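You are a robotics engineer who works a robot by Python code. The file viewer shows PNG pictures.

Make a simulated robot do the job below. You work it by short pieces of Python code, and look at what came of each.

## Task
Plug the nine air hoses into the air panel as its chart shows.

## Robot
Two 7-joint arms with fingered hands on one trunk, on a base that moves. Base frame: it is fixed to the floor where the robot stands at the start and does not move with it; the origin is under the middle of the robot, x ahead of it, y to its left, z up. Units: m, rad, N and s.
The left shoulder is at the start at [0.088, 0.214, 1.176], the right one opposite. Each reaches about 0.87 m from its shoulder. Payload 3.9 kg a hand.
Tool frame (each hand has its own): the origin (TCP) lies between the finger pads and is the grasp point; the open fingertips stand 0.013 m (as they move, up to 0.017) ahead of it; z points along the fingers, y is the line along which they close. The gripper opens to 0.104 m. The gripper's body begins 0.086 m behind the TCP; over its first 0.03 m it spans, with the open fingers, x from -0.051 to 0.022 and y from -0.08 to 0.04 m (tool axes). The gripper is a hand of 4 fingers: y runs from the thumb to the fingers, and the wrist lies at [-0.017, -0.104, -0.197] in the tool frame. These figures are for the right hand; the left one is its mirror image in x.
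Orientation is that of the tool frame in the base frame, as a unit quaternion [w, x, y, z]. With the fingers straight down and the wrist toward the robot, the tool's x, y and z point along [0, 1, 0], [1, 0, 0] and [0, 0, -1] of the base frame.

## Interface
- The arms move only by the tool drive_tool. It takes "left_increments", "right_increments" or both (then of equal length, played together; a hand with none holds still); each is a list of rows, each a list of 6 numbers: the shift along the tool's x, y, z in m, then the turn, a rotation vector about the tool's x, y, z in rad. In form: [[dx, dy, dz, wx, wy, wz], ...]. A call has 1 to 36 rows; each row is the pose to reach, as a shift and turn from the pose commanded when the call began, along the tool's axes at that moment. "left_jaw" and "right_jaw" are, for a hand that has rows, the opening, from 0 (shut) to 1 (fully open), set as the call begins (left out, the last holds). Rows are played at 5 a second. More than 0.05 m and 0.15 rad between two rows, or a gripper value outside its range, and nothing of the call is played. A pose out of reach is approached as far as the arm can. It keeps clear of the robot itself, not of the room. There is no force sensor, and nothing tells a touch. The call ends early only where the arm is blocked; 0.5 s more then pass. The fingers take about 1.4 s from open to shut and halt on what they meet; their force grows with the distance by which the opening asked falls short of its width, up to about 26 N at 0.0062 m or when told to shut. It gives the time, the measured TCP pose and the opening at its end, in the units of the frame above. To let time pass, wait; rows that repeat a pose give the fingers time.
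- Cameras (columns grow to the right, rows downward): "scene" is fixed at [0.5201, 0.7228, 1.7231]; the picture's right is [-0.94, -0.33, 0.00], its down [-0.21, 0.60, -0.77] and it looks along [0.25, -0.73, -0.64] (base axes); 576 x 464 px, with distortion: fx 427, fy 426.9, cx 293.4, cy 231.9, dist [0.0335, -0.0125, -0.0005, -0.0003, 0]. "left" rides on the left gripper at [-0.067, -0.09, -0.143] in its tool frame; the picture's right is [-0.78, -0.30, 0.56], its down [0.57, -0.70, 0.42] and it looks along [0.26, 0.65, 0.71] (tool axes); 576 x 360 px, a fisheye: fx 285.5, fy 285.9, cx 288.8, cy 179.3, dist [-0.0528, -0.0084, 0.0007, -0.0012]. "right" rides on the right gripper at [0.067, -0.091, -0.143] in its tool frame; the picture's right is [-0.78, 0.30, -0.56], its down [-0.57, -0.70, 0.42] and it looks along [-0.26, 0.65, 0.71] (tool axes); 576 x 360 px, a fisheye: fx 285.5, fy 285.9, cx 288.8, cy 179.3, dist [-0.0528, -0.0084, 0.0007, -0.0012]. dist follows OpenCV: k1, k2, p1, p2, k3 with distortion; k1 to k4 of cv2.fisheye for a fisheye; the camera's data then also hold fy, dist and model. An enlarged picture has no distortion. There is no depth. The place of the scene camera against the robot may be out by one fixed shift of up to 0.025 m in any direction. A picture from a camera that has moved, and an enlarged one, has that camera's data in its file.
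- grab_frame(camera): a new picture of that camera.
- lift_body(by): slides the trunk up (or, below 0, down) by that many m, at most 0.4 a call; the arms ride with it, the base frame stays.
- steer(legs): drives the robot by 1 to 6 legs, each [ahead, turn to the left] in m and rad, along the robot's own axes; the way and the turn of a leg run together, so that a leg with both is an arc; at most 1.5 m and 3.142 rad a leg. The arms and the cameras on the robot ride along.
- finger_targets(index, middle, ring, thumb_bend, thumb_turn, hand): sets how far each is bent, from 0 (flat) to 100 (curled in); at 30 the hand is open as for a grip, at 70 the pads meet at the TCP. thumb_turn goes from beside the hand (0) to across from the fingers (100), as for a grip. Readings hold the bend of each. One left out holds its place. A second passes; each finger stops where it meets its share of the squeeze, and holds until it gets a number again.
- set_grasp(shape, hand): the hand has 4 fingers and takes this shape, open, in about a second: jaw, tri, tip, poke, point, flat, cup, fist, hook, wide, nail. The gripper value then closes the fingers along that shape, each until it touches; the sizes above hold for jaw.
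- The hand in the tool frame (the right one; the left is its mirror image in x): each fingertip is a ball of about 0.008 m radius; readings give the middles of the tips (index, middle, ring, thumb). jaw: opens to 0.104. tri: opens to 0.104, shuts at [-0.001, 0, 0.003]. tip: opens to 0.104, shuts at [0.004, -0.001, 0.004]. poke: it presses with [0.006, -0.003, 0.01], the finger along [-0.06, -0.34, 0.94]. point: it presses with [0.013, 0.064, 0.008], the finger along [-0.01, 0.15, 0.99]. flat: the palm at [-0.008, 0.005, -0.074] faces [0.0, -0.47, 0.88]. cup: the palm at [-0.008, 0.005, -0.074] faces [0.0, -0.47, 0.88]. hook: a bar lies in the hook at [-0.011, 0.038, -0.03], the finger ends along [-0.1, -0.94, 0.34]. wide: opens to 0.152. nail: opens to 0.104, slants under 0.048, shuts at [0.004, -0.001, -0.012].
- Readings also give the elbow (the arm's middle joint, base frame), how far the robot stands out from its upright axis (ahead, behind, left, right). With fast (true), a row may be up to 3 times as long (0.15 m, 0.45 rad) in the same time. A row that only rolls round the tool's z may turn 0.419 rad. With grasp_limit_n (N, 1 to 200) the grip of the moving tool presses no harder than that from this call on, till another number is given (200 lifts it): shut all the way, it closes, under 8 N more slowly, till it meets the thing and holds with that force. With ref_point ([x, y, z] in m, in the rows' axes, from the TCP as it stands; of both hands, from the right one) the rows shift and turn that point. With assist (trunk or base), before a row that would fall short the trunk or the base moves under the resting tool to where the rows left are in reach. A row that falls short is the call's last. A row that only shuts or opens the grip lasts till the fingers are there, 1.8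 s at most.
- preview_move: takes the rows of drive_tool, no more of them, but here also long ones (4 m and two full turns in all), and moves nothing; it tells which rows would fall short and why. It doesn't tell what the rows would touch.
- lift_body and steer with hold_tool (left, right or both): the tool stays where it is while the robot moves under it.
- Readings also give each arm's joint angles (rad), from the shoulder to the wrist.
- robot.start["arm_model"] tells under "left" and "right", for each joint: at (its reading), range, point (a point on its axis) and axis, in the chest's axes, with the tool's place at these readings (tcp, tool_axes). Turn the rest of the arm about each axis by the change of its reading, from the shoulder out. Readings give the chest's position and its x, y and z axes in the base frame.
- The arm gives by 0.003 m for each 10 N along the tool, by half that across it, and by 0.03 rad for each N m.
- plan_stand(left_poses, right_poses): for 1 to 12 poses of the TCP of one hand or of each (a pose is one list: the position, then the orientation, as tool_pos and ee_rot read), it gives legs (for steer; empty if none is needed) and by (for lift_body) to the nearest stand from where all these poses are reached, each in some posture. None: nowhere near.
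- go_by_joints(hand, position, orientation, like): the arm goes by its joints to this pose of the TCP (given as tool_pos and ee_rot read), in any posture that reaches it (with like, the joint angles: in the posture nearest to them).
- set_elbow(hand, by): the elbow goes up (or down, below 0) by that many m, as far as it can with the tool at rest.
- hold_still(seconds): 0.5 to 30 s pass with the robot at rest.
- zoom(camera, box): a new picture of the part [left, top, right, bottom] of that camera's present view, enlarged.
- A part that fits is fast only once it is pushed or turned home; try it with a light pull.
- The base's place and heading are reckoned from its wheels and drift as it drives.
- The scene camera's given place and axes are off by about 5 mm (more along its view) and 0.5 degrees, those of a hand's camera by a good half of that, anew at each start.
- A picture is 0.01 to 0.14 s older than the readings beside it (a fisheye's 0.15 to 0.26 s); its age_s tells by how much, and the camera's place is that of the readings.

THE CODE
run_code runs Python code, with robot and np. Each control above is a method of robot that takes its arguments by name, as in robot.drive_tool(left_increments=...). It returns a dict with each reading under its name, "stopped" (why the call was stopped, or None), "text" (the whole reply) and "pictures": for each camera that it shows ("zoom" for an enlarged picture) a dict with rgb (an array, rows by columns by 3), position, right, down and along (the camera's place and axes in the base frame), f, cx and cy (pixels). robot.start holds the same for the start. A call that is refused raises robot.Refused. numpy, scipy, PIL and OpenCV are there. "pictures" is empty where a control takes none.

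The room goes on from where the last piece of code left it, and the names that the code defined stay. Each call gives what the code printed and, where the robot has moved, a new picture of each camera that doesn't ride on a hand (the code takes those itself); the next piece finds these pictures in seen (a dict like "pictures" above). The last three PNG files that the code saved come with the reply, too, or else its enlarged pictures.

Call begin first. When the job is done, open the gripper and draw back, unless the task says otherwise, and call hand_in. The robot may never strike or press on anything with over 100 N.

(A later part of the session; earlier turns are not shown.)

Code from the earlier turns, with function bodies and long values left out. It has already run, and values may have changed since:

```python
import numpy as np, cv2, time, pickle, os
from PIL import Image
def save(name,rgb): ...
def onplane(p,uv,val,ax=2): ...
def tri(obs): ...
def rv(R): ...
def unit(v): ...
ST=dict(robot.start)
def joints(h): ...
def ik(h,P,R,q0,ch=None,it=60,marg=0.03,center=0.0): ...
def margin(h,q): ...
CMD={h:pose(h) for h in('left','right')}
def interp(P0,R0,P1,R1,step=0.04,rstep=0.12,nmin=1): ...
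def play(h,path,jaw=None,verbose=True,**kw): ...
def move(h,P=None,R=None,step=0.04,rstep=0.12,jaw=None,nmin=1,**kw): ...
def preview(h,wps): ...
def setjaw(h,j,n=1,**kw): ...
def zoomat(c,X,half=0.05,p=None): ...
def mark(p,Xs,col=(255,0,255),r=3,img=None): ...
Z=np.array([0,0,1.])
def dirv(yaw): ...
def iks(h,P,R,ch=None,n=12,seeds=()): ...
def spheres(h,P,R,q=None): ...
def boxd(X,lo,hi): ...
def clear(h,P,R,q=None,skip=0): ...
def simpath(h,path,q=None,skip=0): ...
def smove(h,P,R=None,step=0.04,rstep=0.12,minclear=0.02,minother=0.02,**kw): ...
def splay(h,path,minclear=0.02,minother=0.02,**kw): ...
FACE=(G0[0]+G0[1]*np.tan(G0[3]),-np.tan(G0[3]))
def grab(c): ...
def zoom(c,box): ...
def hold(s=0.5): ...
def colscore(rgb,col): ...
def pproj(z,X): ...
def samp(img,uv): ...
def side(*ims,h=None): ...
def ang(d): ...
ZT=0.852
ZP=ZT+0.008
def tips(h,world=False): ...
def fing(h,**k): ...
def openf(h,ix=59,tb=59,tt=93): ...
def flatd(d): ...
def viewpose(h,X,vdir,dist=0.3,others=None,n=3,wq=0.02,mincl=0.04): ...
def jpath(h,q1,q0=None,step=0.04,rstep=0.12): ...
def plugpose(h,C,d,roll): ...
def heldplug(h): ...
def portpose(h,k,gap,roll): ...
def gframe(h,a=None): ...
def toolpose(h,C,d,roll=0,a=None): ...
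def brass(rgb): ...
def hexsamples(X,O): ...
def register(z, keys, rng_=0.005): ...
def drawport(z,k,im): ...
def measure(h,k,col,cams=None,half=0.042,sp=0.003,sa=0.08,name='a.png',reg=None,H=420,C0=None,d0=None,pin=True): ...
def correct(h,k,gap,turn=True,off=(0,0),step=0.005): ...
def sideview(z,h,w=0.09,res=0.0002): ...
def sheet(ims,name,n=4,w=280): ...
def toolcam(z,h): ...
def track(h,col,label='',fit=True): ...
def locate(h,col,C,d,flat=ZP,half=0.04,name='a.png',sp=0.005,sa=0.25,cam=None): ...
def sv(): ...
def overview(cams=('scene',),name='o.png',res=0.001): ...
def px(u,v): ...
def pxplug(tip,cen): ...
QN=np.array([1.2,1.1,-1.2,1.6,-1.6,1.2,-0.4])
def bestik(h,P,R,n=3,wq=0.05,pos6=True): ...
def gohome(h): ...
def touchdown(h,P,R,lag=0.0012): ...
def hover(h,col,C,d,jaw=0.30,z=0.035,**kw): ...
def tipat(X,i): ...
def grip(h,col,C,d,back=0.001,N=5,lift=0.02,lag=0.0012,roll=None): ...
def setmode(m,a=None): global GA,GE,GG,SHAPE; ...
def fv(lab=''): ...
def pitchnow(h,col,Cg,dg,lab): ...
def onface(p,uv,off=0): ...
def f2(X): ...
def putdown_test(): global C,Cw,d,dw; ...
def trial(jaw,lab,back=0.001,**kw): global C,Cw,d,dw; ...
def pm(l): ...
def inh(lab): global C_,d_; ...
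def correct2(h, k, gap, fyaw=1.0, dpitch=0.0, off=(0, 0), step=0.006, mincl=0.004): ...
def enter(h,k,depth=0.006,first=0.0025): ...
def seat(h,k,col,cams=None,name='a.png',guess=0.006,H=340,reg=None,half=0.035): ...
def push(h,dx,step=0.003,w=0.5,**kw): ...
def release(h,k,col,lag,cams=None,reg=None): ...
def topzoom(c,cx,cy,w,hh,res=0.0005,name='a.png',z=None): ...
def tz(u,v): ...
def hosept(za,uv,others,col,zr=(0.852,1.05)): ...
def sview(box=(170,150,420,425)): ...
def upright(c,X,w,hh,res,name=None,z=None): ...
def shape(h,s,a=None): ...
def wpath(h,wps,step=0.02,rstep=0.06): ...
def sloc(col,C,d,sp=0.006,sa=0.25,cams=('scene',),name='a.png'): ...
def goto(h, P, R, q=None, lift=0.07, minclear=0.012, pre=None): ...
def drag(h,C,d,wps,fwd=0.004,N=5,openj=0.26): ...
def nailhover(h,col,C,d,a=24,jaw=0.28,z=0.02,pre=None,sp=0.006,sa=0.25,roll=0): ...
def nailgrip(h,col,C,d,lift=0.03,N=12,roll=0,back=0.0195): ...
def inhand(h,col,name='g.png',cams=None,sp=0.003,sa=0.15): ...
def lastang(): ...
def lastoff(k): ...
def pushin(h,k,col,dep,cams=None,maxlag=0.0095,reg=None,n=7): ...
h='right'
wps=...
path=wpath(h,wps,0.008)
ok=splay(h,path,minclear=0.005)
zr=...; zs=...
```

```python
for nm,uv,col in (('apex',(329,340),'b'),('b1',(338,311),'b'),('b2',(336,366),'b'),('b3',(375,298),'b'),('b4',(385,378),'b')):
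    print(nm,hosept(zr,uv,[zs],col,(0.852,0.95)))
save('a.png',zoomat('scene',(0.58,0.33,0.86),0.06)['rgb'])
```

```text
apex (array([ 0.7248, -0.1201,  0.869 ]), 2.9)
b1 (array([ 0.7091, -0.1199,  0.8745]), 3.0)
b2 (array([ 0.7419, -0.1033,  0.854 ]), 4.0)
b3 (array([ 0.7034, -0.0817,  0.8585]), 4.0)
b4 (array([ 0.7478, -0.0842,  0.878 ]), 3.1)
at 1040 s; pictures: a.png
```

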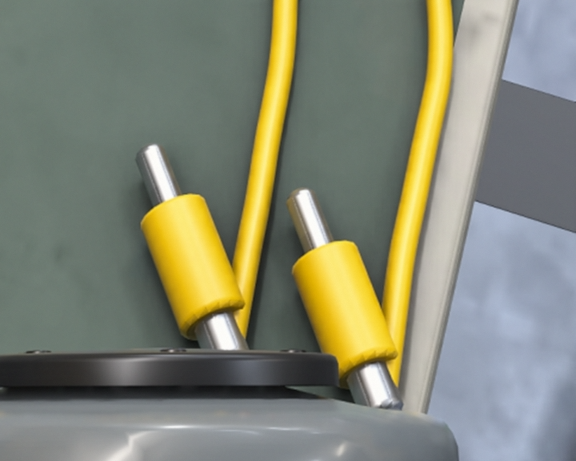

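```python
src='''
def hosefit(zs,col,X0,d0,L=0.012,sp=(0.008,0.008,0.012),n=3000):
    # the middle of a hose near X0, from two or more views
    rg=np.random.default_rng(0);d0=unit(d0);e1=unit(np.cross(Z,d0));e2=np.cross(d0,e1);DT=[]
    for z in zs:
        m=(colscore(z['rgb'],col)>0.5).astype(np.uint8);DT.append(cv2.distanceTransform(m,cv2.DIST_L2,5)-cv2.distanceTransform(1-m,cv2.DIST_L2,5))
    s0=np.array([sp[0],sp[2],0.35,0.2,15,8]);mu=np.zeros(6);Cv=np.diag(s0**2);ss=np.linspace(-L,L,9)
    def pts(x): return X0+ss[None,:,None]*d0+(x[:,0:1]+x[:,2:3]*ss+x[:,4:5]*ss**2)[...,None]*e1+(x[:,1:2]+x[:,3:4]*ss+x[:,5:6]*ss**2)[...,None]*e2
    def sc(x):
        X=pts(x);t=0
        for z,dt in zip(zs,DT):
            k=z['f']/((X0-z['position'])@z['along']);t=t+np.clip(samp(dt,pproj(z,X))/k,-0.006,0.003).mean(1)
        return t/len(zs)*1e3
    for i in range(10):
        x=rg.multivariate_normal(mu,Cv,n if i<2 else 600);s=sc(x)-0.03*((x/s0)**2).sum(1);el=x[np.argsort(-s)[:60]];mu=el.mean(0);Cv=0.8*np.cov(el.T)+0.2*Cv
    X=pts(mu[None])[0];return X[4],unit(X[6]-X[2]),float(sc(mu[None])[0]),X
def hosehover(h,col,X,yaw,a=12,jaw=0.2,z=0.04,L=0.014,cams=None,roll=0,pre=None,sh='tip',sp=(0.008,0.008,0.012)):
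    shape(h,sh,a);setjaw(h,jaw);X=np.array(X,float);P,R=toolpose(h,X,dirv(yaw),roll)
    near=np.linalg.norm(CMD[h][0]-P)<0.09 and np.linalg.norm(rv(CMD[h][1].T@R))<0.9
    ok=smove(h,P+Z*z,R,step=0.02,minclear=0.006,minother=0.012) if near else goto(h,P+Z*z,R,pre=pre,minclear=0.006)
    if not ok: return None,None
    hold();zs=[zoomat(c,X,0.05 if c!='scene' else 0.06) for c in (cams or [h,'scene'])]
    X1,d1,s,Xs=hosefit(zs,col,X,dirv(yaw),L,sp);print('hose',X1,ang(d1),'score %.1f'%s);T=tips(h,True);T=T-T.mean(0)+X1
    save('a.png',side(*[mark(z_,T,(0,255,255),9,mark(z_,Xs,r=3)) for z_ in zs],h=380));return X1,d1
def hosegrip(h,X,yaw,dz=-0.005,N=12,lift=0.025,roll=0):
    X=np.array(X,float);X[2]=max(X[2]+dz,0.8605);P,R=toolpose(h,X,dirv(yaw),roll)
    move(h,P+Z*0.025,R,step=0.015);move(h,P,R,step=0.008);setjaw(h,0.0,grasp_limit_n=N);hold();move(h,P+Z*lift,R,step=0.01);hold();print('tips',(tips(h).ravel()*1e3).round(1))
def hpath(h,W,step=0.01,minclear=0.005,**kw):
    path=wpath(h,[toolpose(h,c,dirv(y_),r) for c,y_,r in W],step,0.07);ok=splay(h,path,minclear=minclear,minother=0.012,**kw);print('moved',ok);return ok
'''
open('/workdir/lib29.py','w').write(src);exec(src)
X,d=hosehover('right','y',(0.59,0.088,0.866),0,z=0.045)
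```

```text
hose [0.59   0.0829 0.8566] (0.0, 0.0) score 2.4
at 1045 s; pictures: scene, a.png
```

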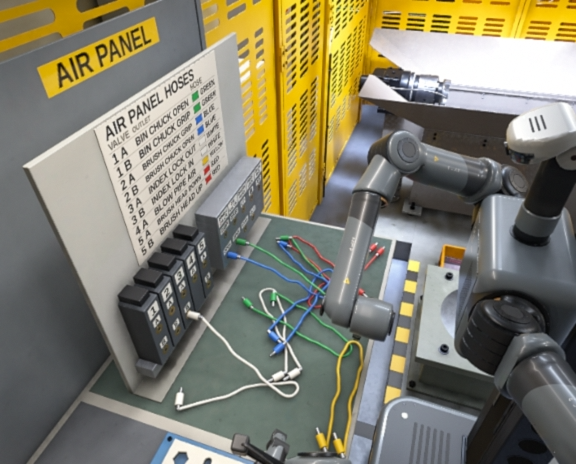

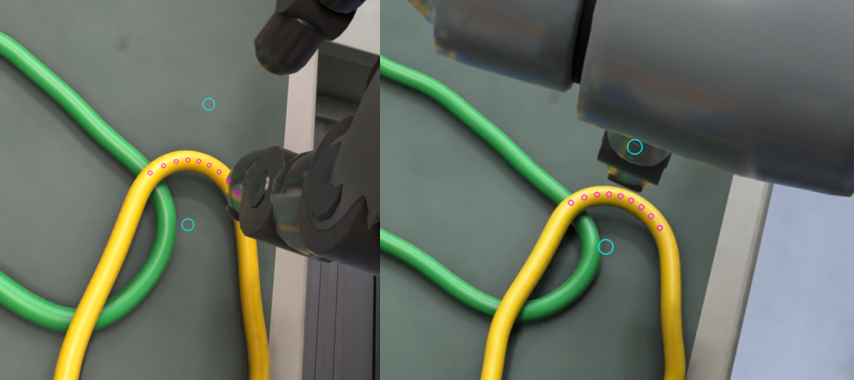

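```python
h='right';Xg=np.array([0.587,0.0825,ZP]);P,R=toolpose(h,Xg,dirv(8),0)
move(h,P+Z*0.02,R,step=0.015);touchdown(h,P-Z*0.0005,R,0.001);setjaw(h,0.0,grasp_limit_n=12);hold();P,R=CMD[h];move(h,P+Z*0.025,R,step=0.008);hold()
save('a.png',side(zoomat(h,Xg+Z*0.02,0.05)['rgb'],zoomat('scene',Xg+Z*0.02,0.06)['rgb'],h=380));print(tips(h))
```

```text
touch lag [np.float64(-0.3), np.float64(0.0), np.float64(1.3)] tips z [0.86   0.8597]
[[ 0.0073 -0.0013  0.0021]
 [-0.0033 -0.0038  0.0022]]
at 1054 s; pictures: scene, a.png
```

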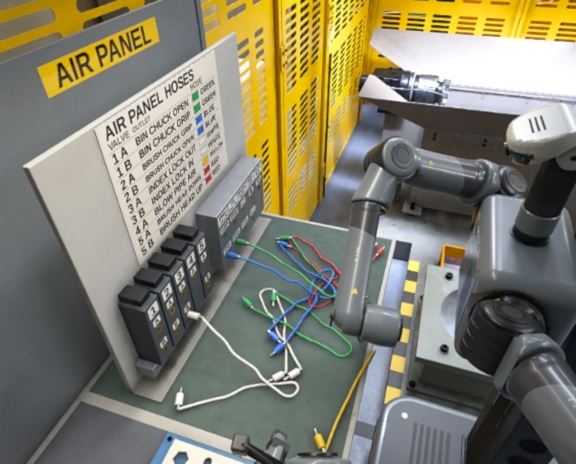

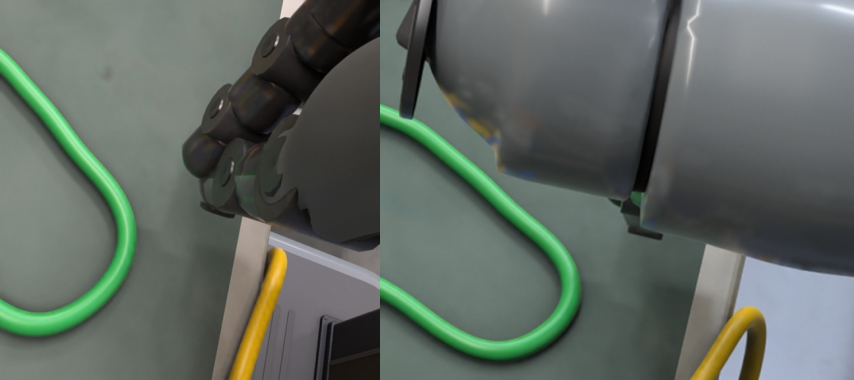

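```python
save('a.png',zoom('scene',[280,320,440,464])['rgb']);save('l.png',grab('left')['rgb']);save('r.png',grab('right')['rgb'])
```

```text
at 1058 s; pictures: a.png, l.png, r.png
```

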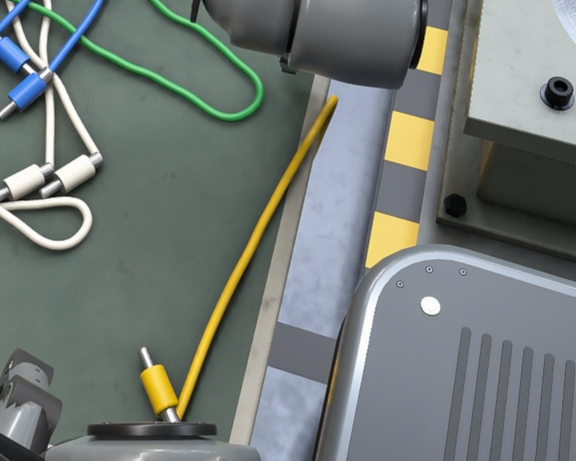

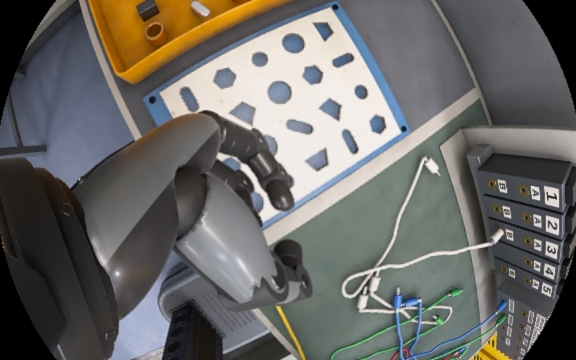

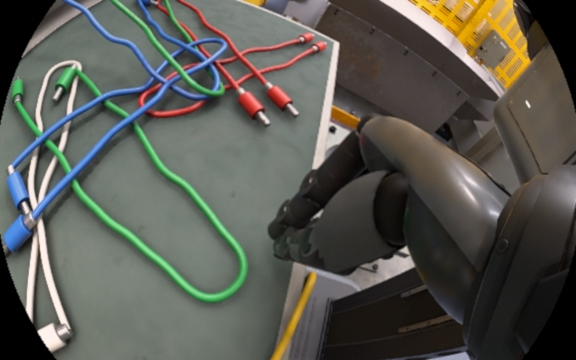

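```python
z0=zoom('scene',[280,320,440,464]);a0=np.array(Image.open('a.png'))
m0=colscore(a0,'y')>0.5;m1=colscore(z0['rgb'],'y')>0.5;m0[:,345:]=0;m1[:,345:]=0
print(np.argwhere(m0).mean(0),np.argwhere(m1).mean(0),(m0^m1).sum(),m0.sum())
print([onplane(z0,uv,0.855).round(3) for uv in ((335,100),(305,145),(275,200),(250,250),(225,295),(200,355),(181,415))],onplane(z0,(158,388),ZP),onplane(z0,(143,350),ZP))
print([onplane(z0,uv,ZT).round(3) for uv in ((322,120),(290,260),(255,420))])
for hh in ('left','right'):
  for yaw in (-70,-50,-35,100,115,130):
    P,R=toolpose(hh,(0.60,0.325,ZP),dirv(yaw),0);o=[q for q in iks(hh,P,R,None,1,[QN,joints(hh)]) if q[5]>0.25]
    print(hh,yaw,None if not o else round(max(margin(hh,q) for q in o),2),end=' | ')
```

```text
[293.0009 224.572 ] [295.2944 228.2016] 1093 4526
[array([0.54 , 0.092, 0.855]), array([0.553, 0.137, 0.855]), array([0.563, 0.188, 0.855]), array([0.571, 0.23 , 0.855]), array([0.579, 0.266, 0.855]), array([0.584, 0.311, 0.855]), array([0.585, 0.351, 0.855])] [0.6027 0.3418 0.86  ] [0.6186 0.322  0.86  ]
[array([0.545, 0.109, 0.851]), array([0.544, 0.226, 0.851]), array([0.541, 0.337, 0.851])]
left -70 None | left -50 None | left -35 None | left 100 0.35 | left 115 0.43 | left 130 0.53 | right -70 None | right -50 None | right -35 None | right 100 0.19 | right 115 0.29 | right 130 0.37 |
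at 1061 s; pictures: 1789_zoom.png
```

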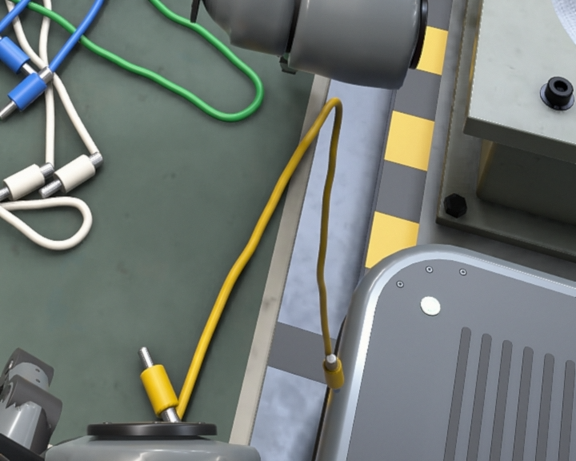

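```python
h='left';shape(h,'tip',12);setjaw(h,0.42)
C=np.array([0.6027,0.3418,ZP]);d=unit([0.0159,-0.0198,0]);P,R=toolpose(h,C,-d,0)
o=[q for q in iks(h,P,R,None,1,[QN,joints(h)]) if q[5]>0.25];q=max(o,key=lambda q:margin(h,q));print(q)
print(goto(h,P+Z*0.03,R,q=q));hold()
C,d,_=locate(h,'y',C,d);save('s.png',zoom('scene',[280,320,440,464])['rgb'])
```

```text
[ 1.0245  1.6966 -1.4708  1.7879 -0.926   1.5071  1.1154]
True
plug [0.6071 0.3371 0.86  ] (-49.4, 0.7) score 31.2
at 1077 s; pictures: scene, a.png, s.png
```

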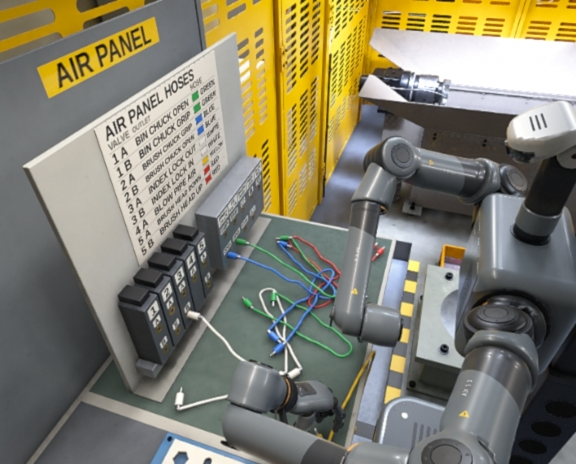

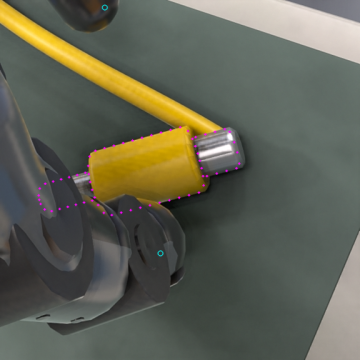

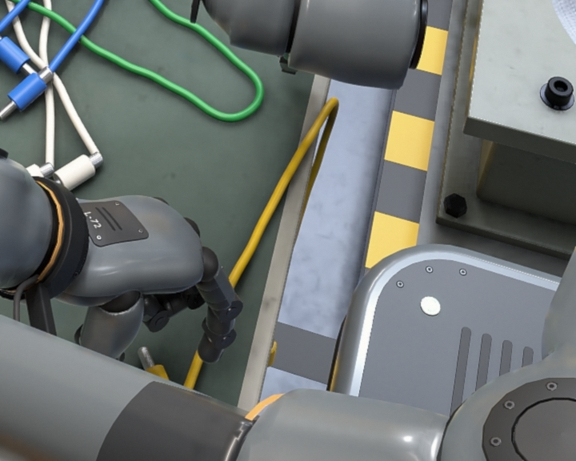

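```python
hy=ang(-d)[0]
P,R=toolpose(h,C,-flatd(d),0);touchdown(h,P,R,0.001);setjaw(h,0.0,grasp_limit_n=5);hold();print('w',ST[h+'_gripper_width'],tips(h));dz=CMD[h][0][2]-P[2]+0.001
save('g.png',zoomat(h,C,0.04)['rgb'][::2,::2])
W=[((0.66,0.35,ZP+dz),hy,0),((0.70,0.355,ZP+dz),hy,0)]
path=wpath(h,[toolpose(h,c,dirv(y_),r) for c,y_,r in W],0.008);s=simpath(h,path,skip=8);print(s)
if s['err']<0.002: play(h,path)
hold();print('w',ST[h+'_gripper_width'],tips(h))
save('a.png',side(zoomat(h,(0.7,0.355,ZP),0.05)['rgb'],zoom('scene',[240,320,400,464])['rgb'],h=420));save('r.png',grab('right')['rgb'])
```

```text
touch lag [np.float64(0.4), np.float64(1.5)] tips z [0.861  0.8599]
w 0.0132 [[-0.0088  0.0235  0.0037]
 [-0.0005  0.0024  0.001 ]]
{'err': np.float64(0.0), 'marg': 0.37, 'clear': (0.022, (1, 8)), 'other': 0.093, 'jump': 0.09, 'q': array([ 1.17,  1.42, -1.54,  1.37, -0.89,  1.64,  1.07])}
w 0.0065 [[-0.0077  0.0166  0.003 ]
 [-0.0009  0.005   0.0009]]
at 1093 s; pictures: scene, g.png, a.png, r.png
```

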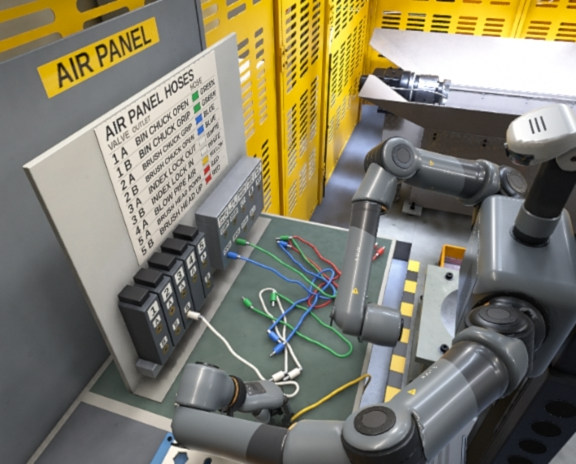

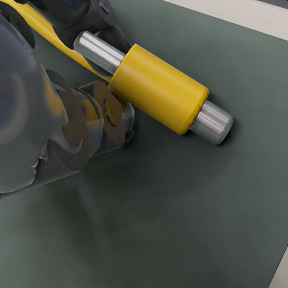

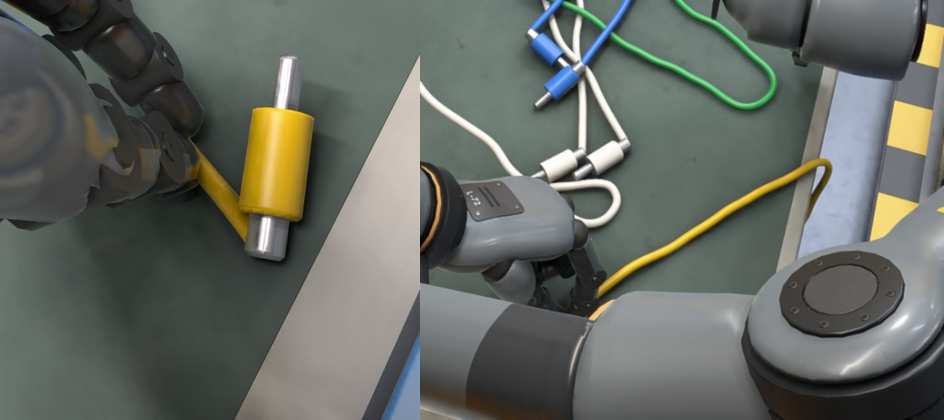

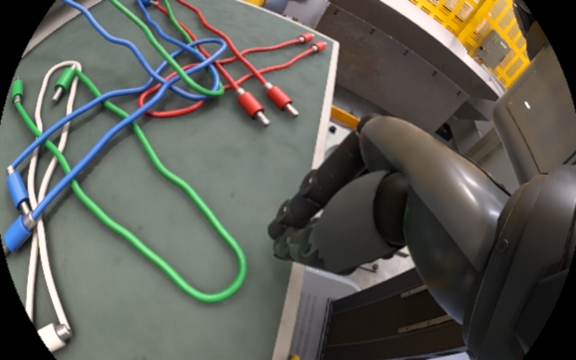

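```python
P,R=CMD[h];move(h,P+[0.02,-0.003,0.0],R,step=0.008);move(h,P+[0.03,-0.005,0.022],R,step=0.008);hold();print('w',ST[h+'_gripper_width'],tips(h))
save('a.png',side(zoomat(h,tips(h,True).mean(0),0.05)['rgb'],zoom('scene',[240,320,400,464])['rgb'],h=420))
```

```text
w 0.0002 [[-0.0073  0.0059  0.0047]
 [ 0.     -0.0043  0.0029]]
at 1100 s; pictures: scene, a.png
```

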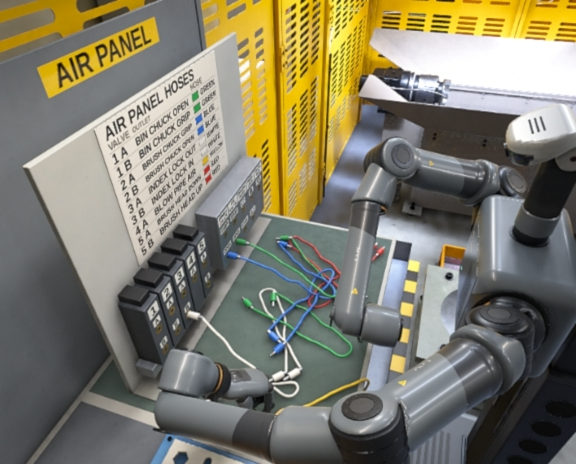

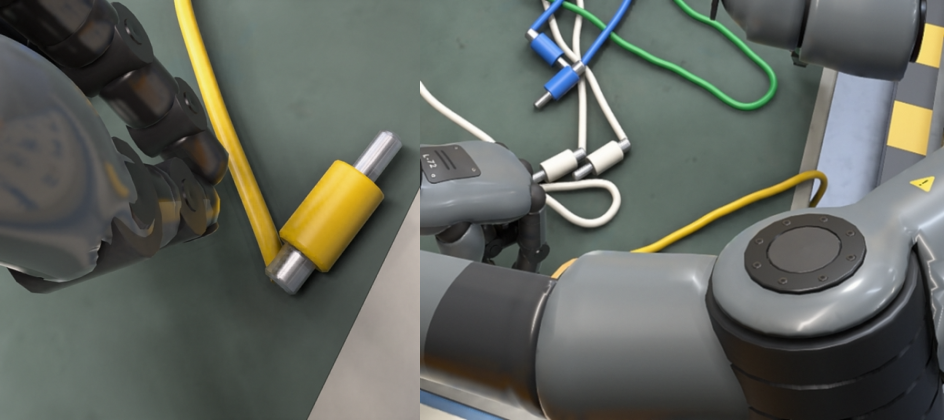

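```python
move(h,CMD[h][0]+Z*0.015);setjaw(h,0.26);hold()
z=zoomat(h,(0.71,0.38,ZP),0.06);save('b.png',z['rgb'][::2,::2])
C,d,_=locate(h,'y',np.array([0.712,0.383,ZP]),dirv(175),sp=0.008,sa=0.3)
for yaw in (150,165,180,195):
    P,R=toolpose(h,C,dirv(yaw),0);q,e=ik(h,P,R,joints(h),center=0.2);print(yaw,round(e,4),round(margin(h,q),2),clear(h,P,R,q,2))
```

```text
plug [0.7169 0.3738 0.86  ] (170.8, -0.7) score 45.1
150 0.0 0.48 (-0.00043141518352499825, (1, 8))
165 0.0 0.63 (-0.0017266119409955066, (1, 8))
180 0.0 0.8 (-0.0018984466624140904, (1, 8))
195 0.0 0.83 (-0.0017336774183954948, (1, 8))
at 1105 s; pictures: scene, b.png, a.png
```

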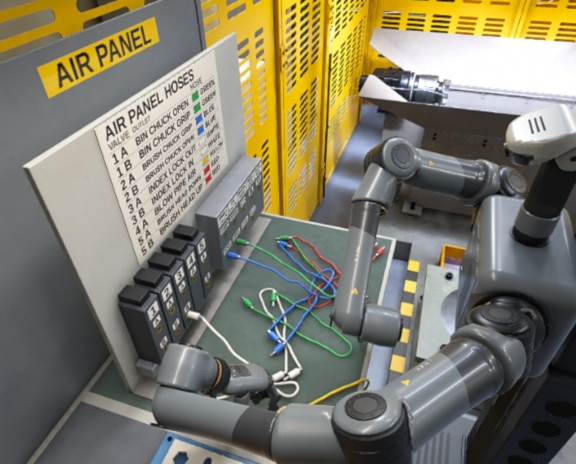

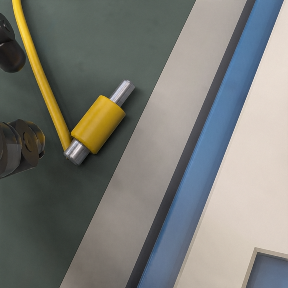

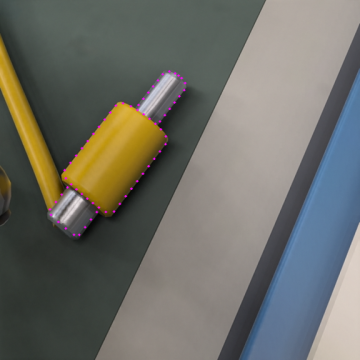

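```python
setjaw(h,0.23);P,R=toolpose(h,C,flatd(d),0);print(smove(h,P+Z*0.022,R,step=0.02,minclear=0.0,minother=0.012));hold()
C,d,_=locate(h,'y',C,d,name=None)
drag(h,C,d,[(0.735,0.372,140),(0.758,0.368,100),(0.778,0.362,55)],fwd=0.003,openj=0.25)
save('a.png',side(zoomat(h,(0.77,0.36,ZP),0.06)['rgb'],zoom('scene',[200,320,400,464])['rgb'],h=400))
```

```text
True
plug [0.7187 0.3737 0.86  ] (171.4, -1.3) score 34.9
touch lag [np.float64(0.8), np.float64(2.0)] tips z [0.8612 0.8606]
width 0.0106
{'err': np.float64(0.0), 'marg': 0.18, 'clear': (0.001, (1, 8)), 'other': 0.122, 'jump': 0.09, 'q': array([ 1.57,  1.11, -1.91,  1.28, -1.35,  1.78,  0.06])}
width 0.0106
at 1123 s; pictures: scene, a.png
```

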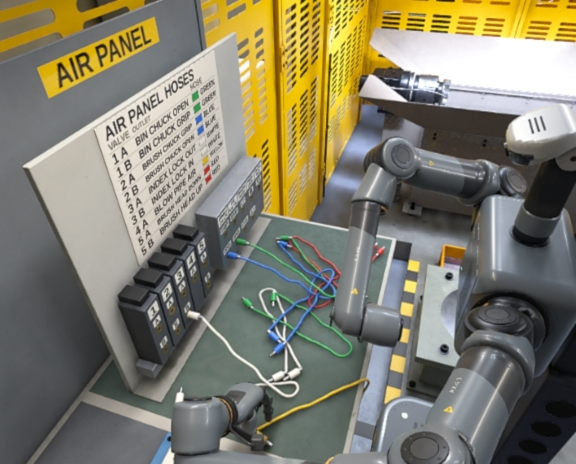

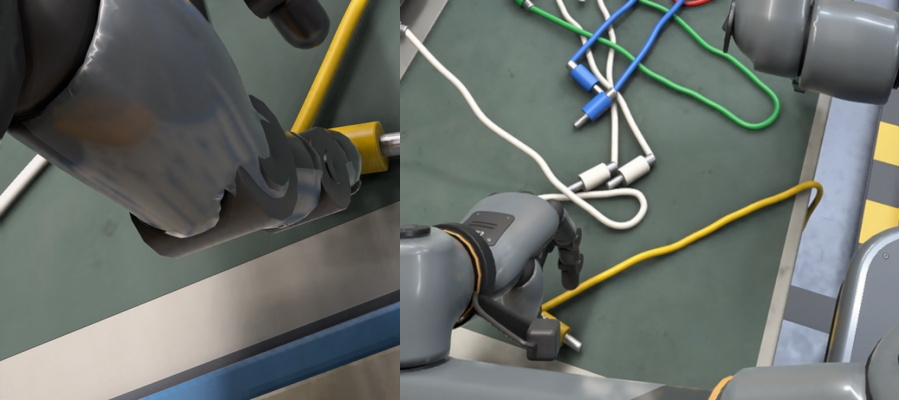

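```python
src='''
def clear(h,P,R,q=None,skip=0):
    W=spheres(h,P,R,q)[skip:];X=W[:,:3];Xs=X.copy();Xs[:,0]-=FACE[1]*X[:,1]+FACE[0]
    D=[boxd(X,(0.54,-0.37,0.7),(1.2,1.5,ZT)),np.minimum(boxd(X,(0.55,0.425,0.7),(0.95,1.2,ZT+0.03)),boxd(X,(0.55,0.58,0.7),(0.95,1.2,ZT+0.07))),np.minimum(boxd(Xs,(0,-0.28,0.91),(0.2,0.33,1.10)),boxd(Xs,(0.005,0.075,0.91),(0.2,0.33,1.12))),boxd(Xs,(0.058,-0.36,0.8),(0.3,0.42,1.5)),boxd(X,(1.12,-2,0),(2,2,2.2))]
    D=np.array(D)-W[:,3];i=np.unravel_index(D.argmin(),D.shape);return float(D.min()),(int(i[0]),int(i[1])+skip)
def drag(h,C,d,wps,fwd=0.003,N=5,openj=0.26,lift=0.045,rev=False):
    d0=flatd(d);X0=np.array([C[0],C[1],ZP])+d0*fwd;sg=-1 if rev else 1;P,R=toolpose(h,X0,d0*sg,0)
    W=[toolpose(h,np.array([x_,y_,ZP])+dirv(a_)*fwd,dirv(a_)*sg,0) for x_,y_,a_ in wps];path=[];cur=(P,R)
    for w in W: path+=interp(*cur,*w,0.012,0.09);cur=w
    s=simpath(h,path,skip=8)
    if s['clear'][0]<0.006 or s['err']>0.002 or s['other']<0.012: print('NOT DRAGGED',s);return False
    t=preview(h,[(P,R)]+W)['text']
    if not t.startswith('every row'): print('NOT DRAGGED',t[:400]);return False
    move(h,P+Z*0.02,R,step=0.015);touchdown(h,P,R,0.001);setjaw(h,0.0,grasp_limit_n=N);hold();w0=ST[h+'_gripper_width'];dz=CMD[h][0][2]-P[2]+0.0015
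    if w0>0.004: play(h,[(p+Z*dz,r) for p,r in path])
    else: print('NO GRIP')
    hold();print('width',w0,ST[h+'_gripper_width']);P,R=CMD[h];move(h,P-Z*0.001,R);setjaw(h,openj);move(h,P+Z*lift,R,step=0.015);hold();return w0>0.004
'''
open('/workdir/lib30.py','w').write(src);exec(src)
move(h,CMD[h][0]-Z*0.02);hold();C,d,_=locate(h,'y',C,d,name=None)
drag(h,C,d,[(0.735,0.372,140),(0.758,0.368,100),(0.778,0.362,55)],openj=0.25)
save('a.png',side(zoomat(h,(0.77,0.36,ZP),0.06)['rgb'],zoom('scene',[200,320,400,464])['rgb'],h=400))
```

```text
plug [0.7251 0.3699 0.86  ] (167.6, -1.5) score 30.2
touch lag [np.float64(0.6), np.float64(1.3)] tips z [0.8606 0.8597]
width 0.0059 0.0065
at 1145 s; pictures: scene, a.png
```

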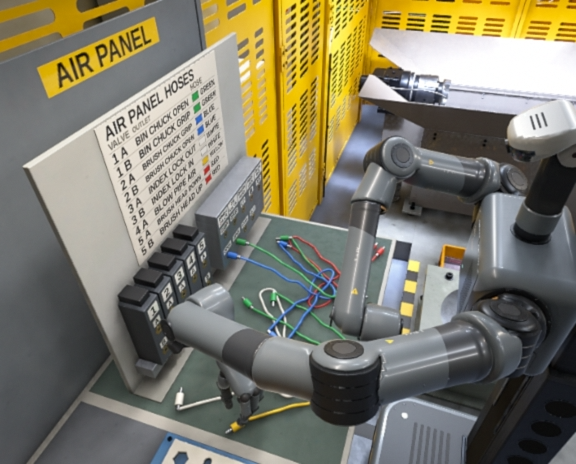

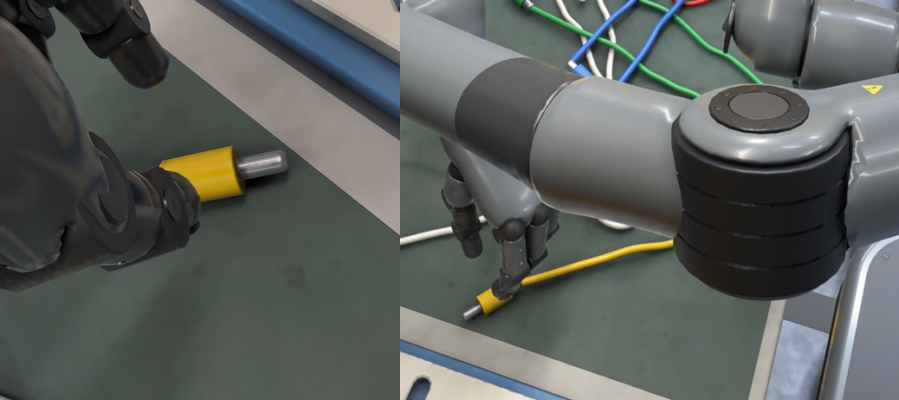

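```python
move(h,CMD[h][0]+Z*0.01)
C,d,_=locate(h,'y',np.array([0.782,0.367,ZP]),dirv(55),sp=0.006,name=None)
C,d=nailhover(h,'y',C,d,a=20)
if C is not None: s=nailgrip(h,'y',C,d)
```

```text
plug [0.7741 0.3602 0.86  ] (53.4, -0.6) score 36.2
plug [0.7743 0.3609 0.86  ] (53.1, 0.1) score 38.7
touch lag [np.float64(-0.7), np.float64(0.2), np.float64(1.5)] tips z [0.8577 0.8577]
width 0.0039 0.001
inhand [-25.1  -7.5  -6.4] [-0.97 -0.16  0.18] score 44 tips [ -7.7   3.6 -11.5  -0.1 -14.  -13.1]
at 1163 s; pictures: scene, a.png, g.png
```

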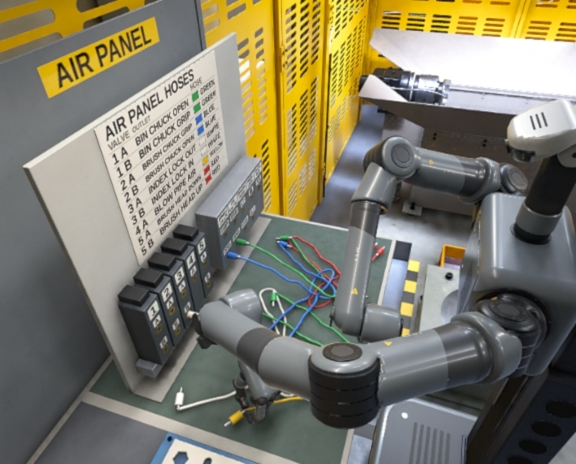

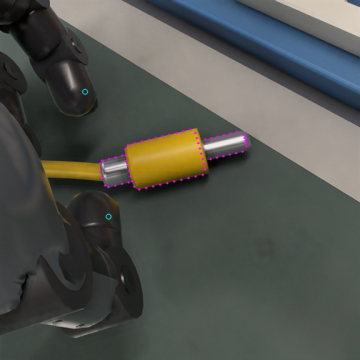

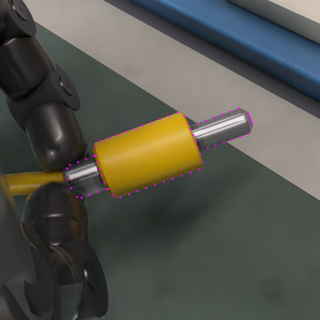

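```python
P,R=CMD['right'];move('right',P+[0.01,-0.03,0.08],R);setjaw('right',0.25)
Po,Ro,qo=viewpose('right',np.array([0.64,0.25,0.95]),[0.1,-0.95,0.3],0.45);print(splay('right',jpath('right',qo),minclear=0.015))
h='left';W=[((0.75,0.34,1.0),45,10),((0.70,0.31,1.15),30,40),((0.68,0.29,1.28),15,60)]
hpath(h,W,0.012);hold(1)
save('a.png',side(grab('right')['rgb'],zoom('scene',[200,220,440,464])['rgb'],h=400))
```

```text
view right cost 0.001 dir [ 0.1  -0.95  0.3 ] dist 0.45 q [ 1.47  1.38 -1.54  2.06 -0.16  1.19  0.46] P [ 0.623 -0.009  1.072]
True
moved True
at 1183 s; pictures: scene, a.png
```

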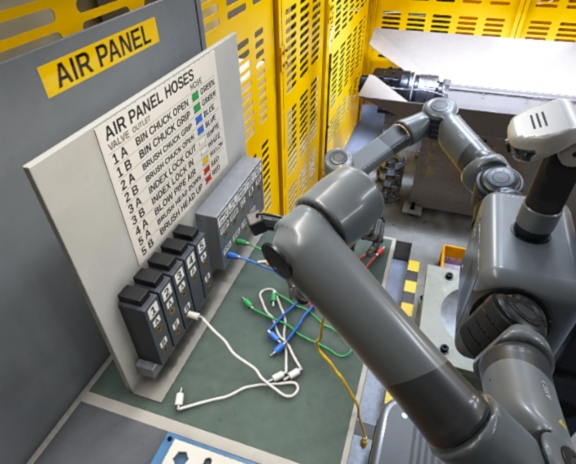

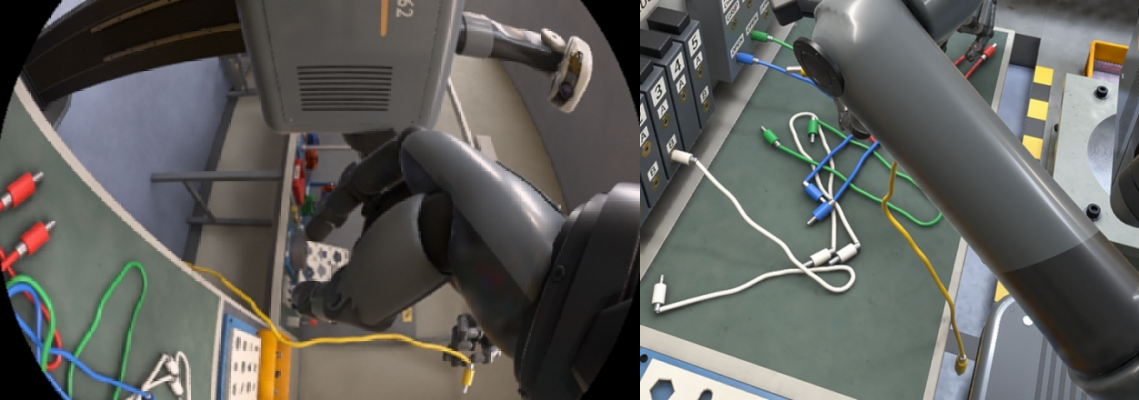

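```python
W=[((0.62,0.29,1.34),10,68),((0.62,0.29,1.46),5,75),((0.70,0.31,1.47),5,78)]
hpath(h,W,0.01);hold(3);print(tips(h),heldplug(h))
save('a.png',side(grab('right')['rgb'],zoom('scene',[200,220,440,464])['rgb'],h=400))
```

```text
moved True
[[-0.0077  0.002  -0.0126]
 [ 0.0003 -0.0124 -0.0129]] (array([0.7233, 0.3133, 1.4716]), array([ 0.9679,  0.2514, -0.0007]))
at 1194 s; pictures: scene, a.png
```

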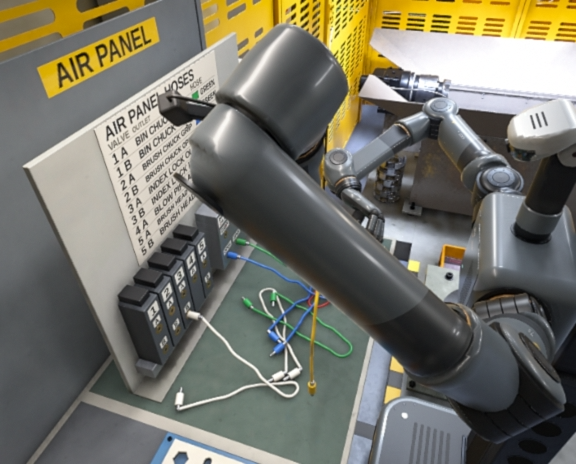

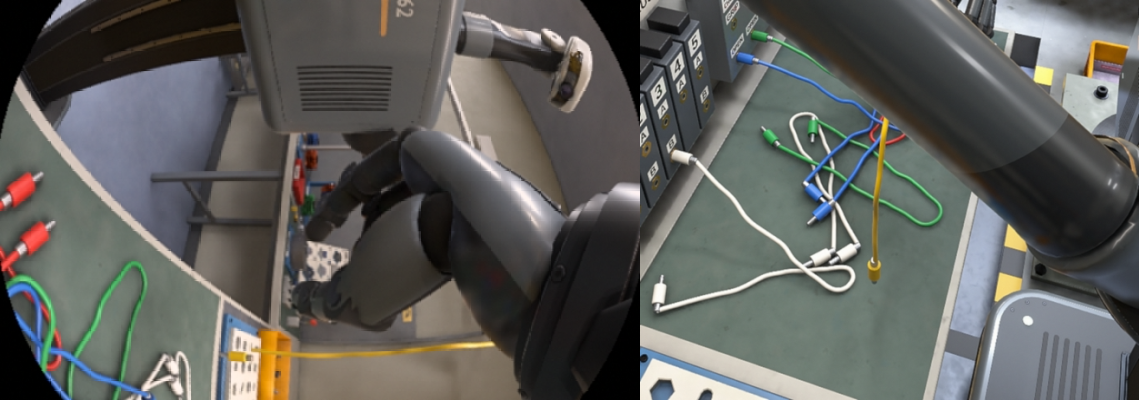

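```python
pr=grab('right');ps=grab('scene');
def blob(p,col,box):
    m=colscore(p['rgb'],col)>0.5;m[:box[1]]=0;m[box[3]:]=0;m[:,:box[0]]=0;m[:,box[2]:]=0
    dt=cv2.distanceTransform(m.astype(np.uint8),cv2.DIST_L2,5);dt=cv2.GaussianBlur(dt,(0,0),1.5);v,u=np.unravel_index(dt.argmax(),dt.shape);return (u,v)
uv=blob(ps,'y',(290,360,340,420));print(uv,tri([(ps,uv),(pr,(214,321))]))
save('a.png',side(zoom('right',[150,240,450,360])['rgb'],h=230))
```

```text
(np.int64(302), np.int64(383)) (array([0.6698, 0.2772, 0.9376]), [0.007392505432384303, 0.007392505432384268])
at 1197 s; pictures: a.png
```

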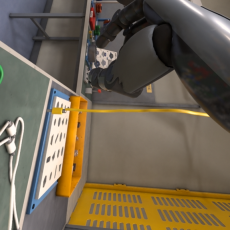

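```python
print(gohome('right'))
hpath(h,[((0.635,0.37,1.45),10,78)],0.006);hold(5)
W=[((0.635,0.37,1.425),10,78),((0.633,0.31,1.395),12,76),((0.63,0.20,1.32),15,68),((0.63,0.10,1.20),25,52)]
hpath(h,W,0.01);hold(1)
save('a.png',side(grab('right')['rgb'],zoom('scene',[200,220,440,464])['rgb'],h=400))
```

```text
True
NOT MOVED left hand would fall short: row 11, 12, 13, 14, 15, 16 (row 11: joint 1, 6 at its end (1 is at the shoulder); short by 0.005 m and 0.0 rad; another posture of the arm reaches the last pose; with assist the robot looks for a place from which the rows are in reach)
left fingertips at the last pose, as now bent (base frame): [[0.638, 0.371, 1.446], [0.601, 0.4, 1.463], [0.582, 0.396, 1.467], [0.633, 0.367, 1.46]] {'err': np.float64(0.0243), 'marg': 0.03, 'clear': (0.299, (3, 12)), 'other': 0.788, 'jump': 0.14, 'q': array([ 2.94,  1.85, -2.13,  1.24, -0.67,  1.98, -0.61])}
moved False
NOT MOVED left hand would fall short: row 9, 10, 11 (row 9: joint 1, 6 at its end (1 is at the shoulder); short by 0.009 m and 0.0 rad; another posture of the arm reaches the last pose; with assist the robot looks for a place from which the rows are in reach)
left fingertips at the last pose, as now bent (base frame): [[0.632, 0.171, 1.279], [0.593, 0.189, 1.305], [0.575, 0.181, 1.309], [0.629, 0.163, 1.292]] {'err': np.float64(0.0173), 'marg': 0.03, 'clear': (0.301, (3, 12)), 'other': 0.542, 'jump': 0.29, 'q': array([ 1.95,  1.54, -1.15,  2.18, -1.  ,  1.59,  0.41])}
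moved False
at 1213 s; pictures: scene, a.png
```

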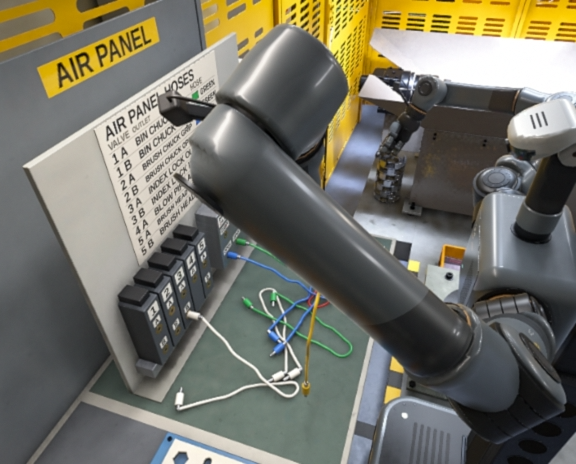

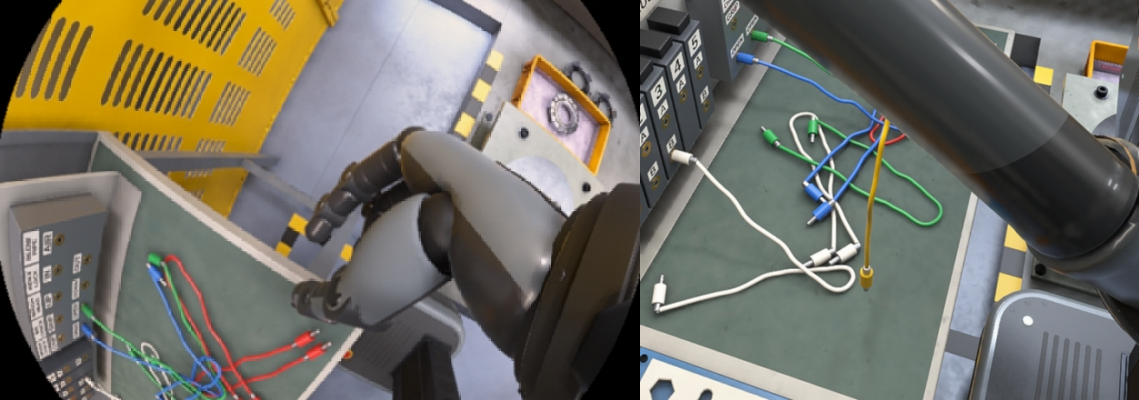

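```python
q0=joints(h)
for c in ((0.635,0.37,1.45),(0.633,0.31,1.395),(0.63,0.20,1.32),(0.63,0.10,1.20),(0.645,0.15,1.12),(0.66,0.25,1.04),(0.665,0.34,0.92)):
    print(c)
    for r in (110,90,70,45,20,0):
        row=[]
        for y_ in (-20,5,30,55,80):
            P,R=toolpose(h,c,dirv(y_),r);q,e=ik(h,P,R,q0,it=30,center=0.3);row.append('%.2f'%margin(h,q) if e<1e-3 else ' -- ')
        if (c[2]>1.3 and r>=45) or (c[2]<=1.3 and r<=70): print('  ',r,row)
```

```text
(0.635, 0.37, 1.45)
   110 [' -- ', '0.28', '0.31', '0.25', '0.35']
   90 [' -- ', ' -- ', '0.22', '0.30', '0.19']
   70 [' -- ', ' -- ', ' -- ', ' -- ', ' -- ']
   45 [' -- ', ' -- ', ' -- ', ' -- ', ' -- ']
(0.633, 0.31, 1.395)
   110 ['0.13', '0.33', '0.16', '0.14', '0.29']
   90 [' -- ', '0.25', '0.39', '0.41', '0.29']
   70 [' -- ', ' -- ', '0.08', '0.07', '0.03']
   45 [' -- ', ' -- ', ' -- ', ' -- ', ' -- ']
(0.63, 0.2, 1.32)
   110 ['0.50', '0.23', '0.08', '0.03', '0.03']
   90 ['0.37', '0.41', '0.31', '0.24', '0.27']
   70 ['0.21', '0.35', '0.39', '0.32', '0.17']
   45 ['0.03', '0.03', '0.03', '0.03', '0.03']
(0.63, 0.1, 1.2)
   70 ['0.35', '0.21', '0.15', '0.17', '0.28']
   45 ['0.42', '0.38', '0.38', '0.34', '0.30']
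   20 ['0.20', '0.14', '0.10', '0.09', '0.11']
   0 ['0.08', '0.03', '0.03', '0.03', '0.03']
(0.645, 0.15, 1.12)
   70 ['0.30', '0.12', '0.03', ' -- ', '0.07']
   45 ['0.28', '0.22', '0.22', '0.26', '0.35']
   20 ['0.26', '0.25', '0.21', '0.21', '0.23']
   0 ['0.18', '0.12', '0.07', '0.03', '0.05']
(0.66, 0.25, 1.04)
   70 ['0.42', '0.22', '0.05', ' -- ', ' -- ']
   45 ['0.29', '0.19', '0.14', '0.15', '0.21']
   20 ['0.14', '0.20', '0.27', '0.26', '0.27']
   0 ['0.06', '0.16', '0.12', '0.10', '0.09']
(0.665, 0.34, 0.92)
   70 ['0.56', '0.39', '0.25', '0.11', ' -- ']
   45 ['0.43', '0.32', '0.23', '0.20', '0.23']
   20 ['0.19', '0.21', '0.29', '0.41', '0.45']
   0 ['0.05', '0.21', '0.26', '0.24', '0.23']
at 1213 s; pictures: none, as the robot has not moved
```

```python
ok=hpath(h,[((0.68,0.33,1.46),15,92),((0.635,0.37,1.45),25,100)],0.006);hold(5)
if ok:
    W=[((0.635,0.37,1.425),25,98),((0.633,0.31,1.395),25,92),((0.63,0.20,1.32),30,72),((0.63,0.10,1.20),35,48)]
    hpath(h,W,0.01);hold(1)
save('a.png',side(grab('right')['rgb'],zoom('scene',[200,220,440,464])['rgb'],h=400))
```

```text
moved True
moved True
at 1232 s; pictures: scene, a.png
```

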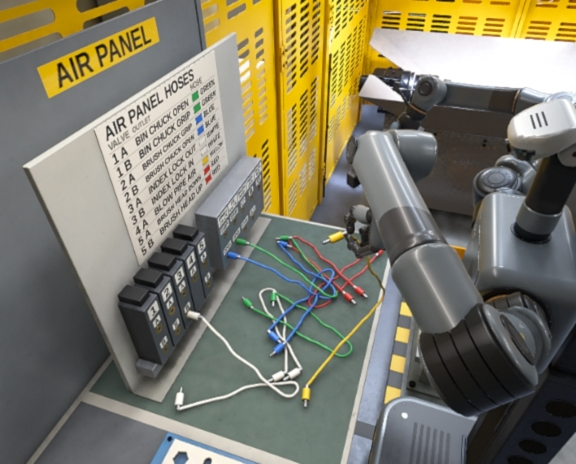

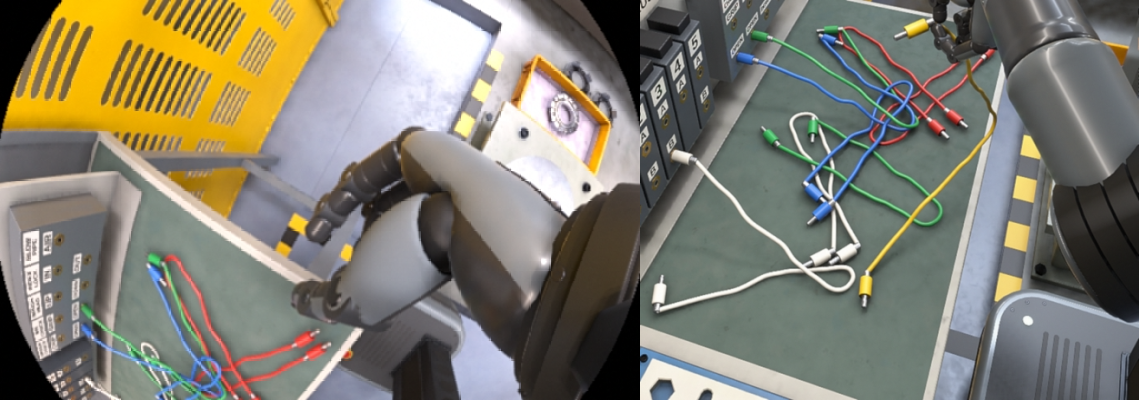

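```python
hpath(h,[((0.665,0.16,1.14),45,40),((0.675,0.26,1.06),55,25)],0.01);hold(1)
save('a.png',side(zoomat('right',(0.62,0.15,0.9),0.25)['rgb'],zoom('scene',[200,220,440,464])['rgb'],h=420))
```

```text
moved True
at 1240 s; pictures: scene, a.png
```

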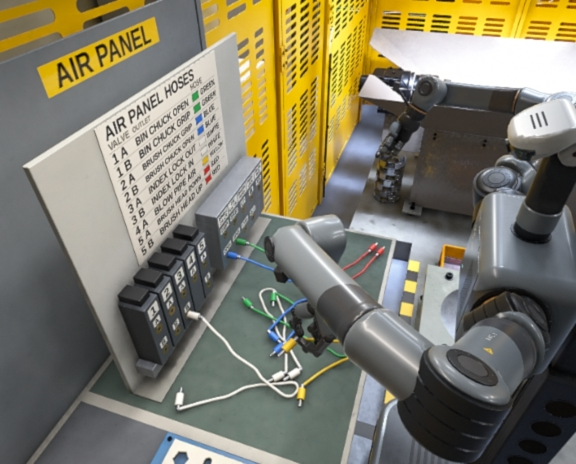

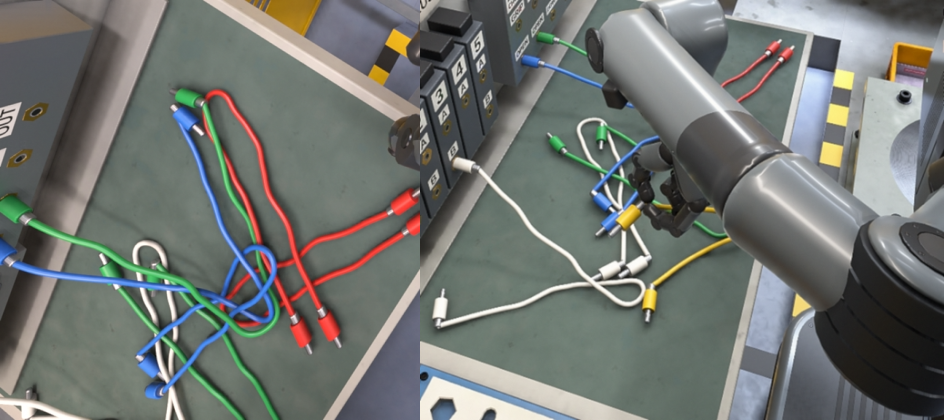

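```python
Po,Ro,qo=viewpose('right',np.array([0.57,0.15,0.9]),[0.15,-0.8,0.55],0.45);print(splay('right',jpath('right',qo),minclear=0.015));hold()
save('a.png',grab('right')['rgb'])
```

```text
view right cost 0.001 dir [ 0.16 -0.81  0.56] dist 0.45 q [ 0.99  1.74 -0.87  2.31 -0.18  1.45  0.03] P [ 0.529 -0.074  1.145]
True
at 1244 s; pictures: scene, a.png
```

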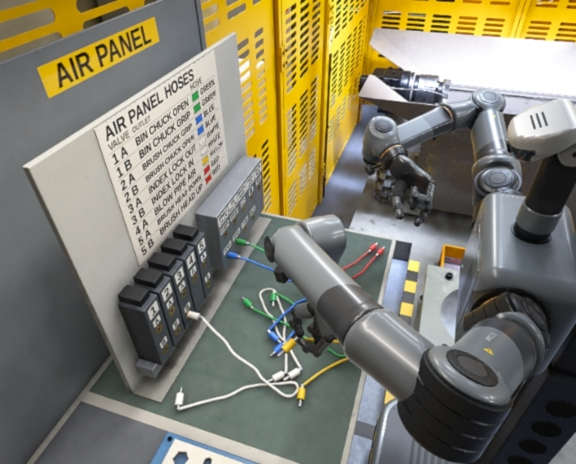

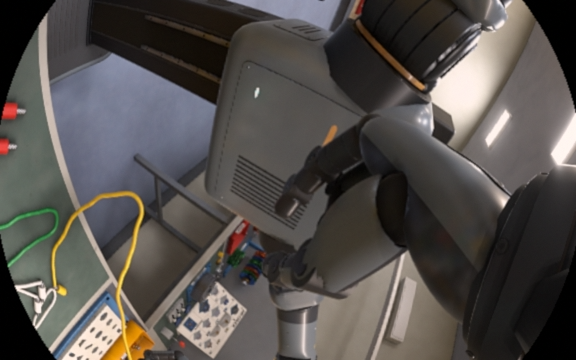

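```python
ok=hpath(h,[((0.73,0.33,0.98),55,12),((0.755,0.355,0.90),55,2),((0.755,0.355,0.872),55,0)],0.01);hold(1)
save('a.png',side(grab('right')['rgb'],zoom('scene',[200,220,440,464])['rgb'],h=400))
```

```text
moved True
at 1251 s; pictures: scene, a.png
```

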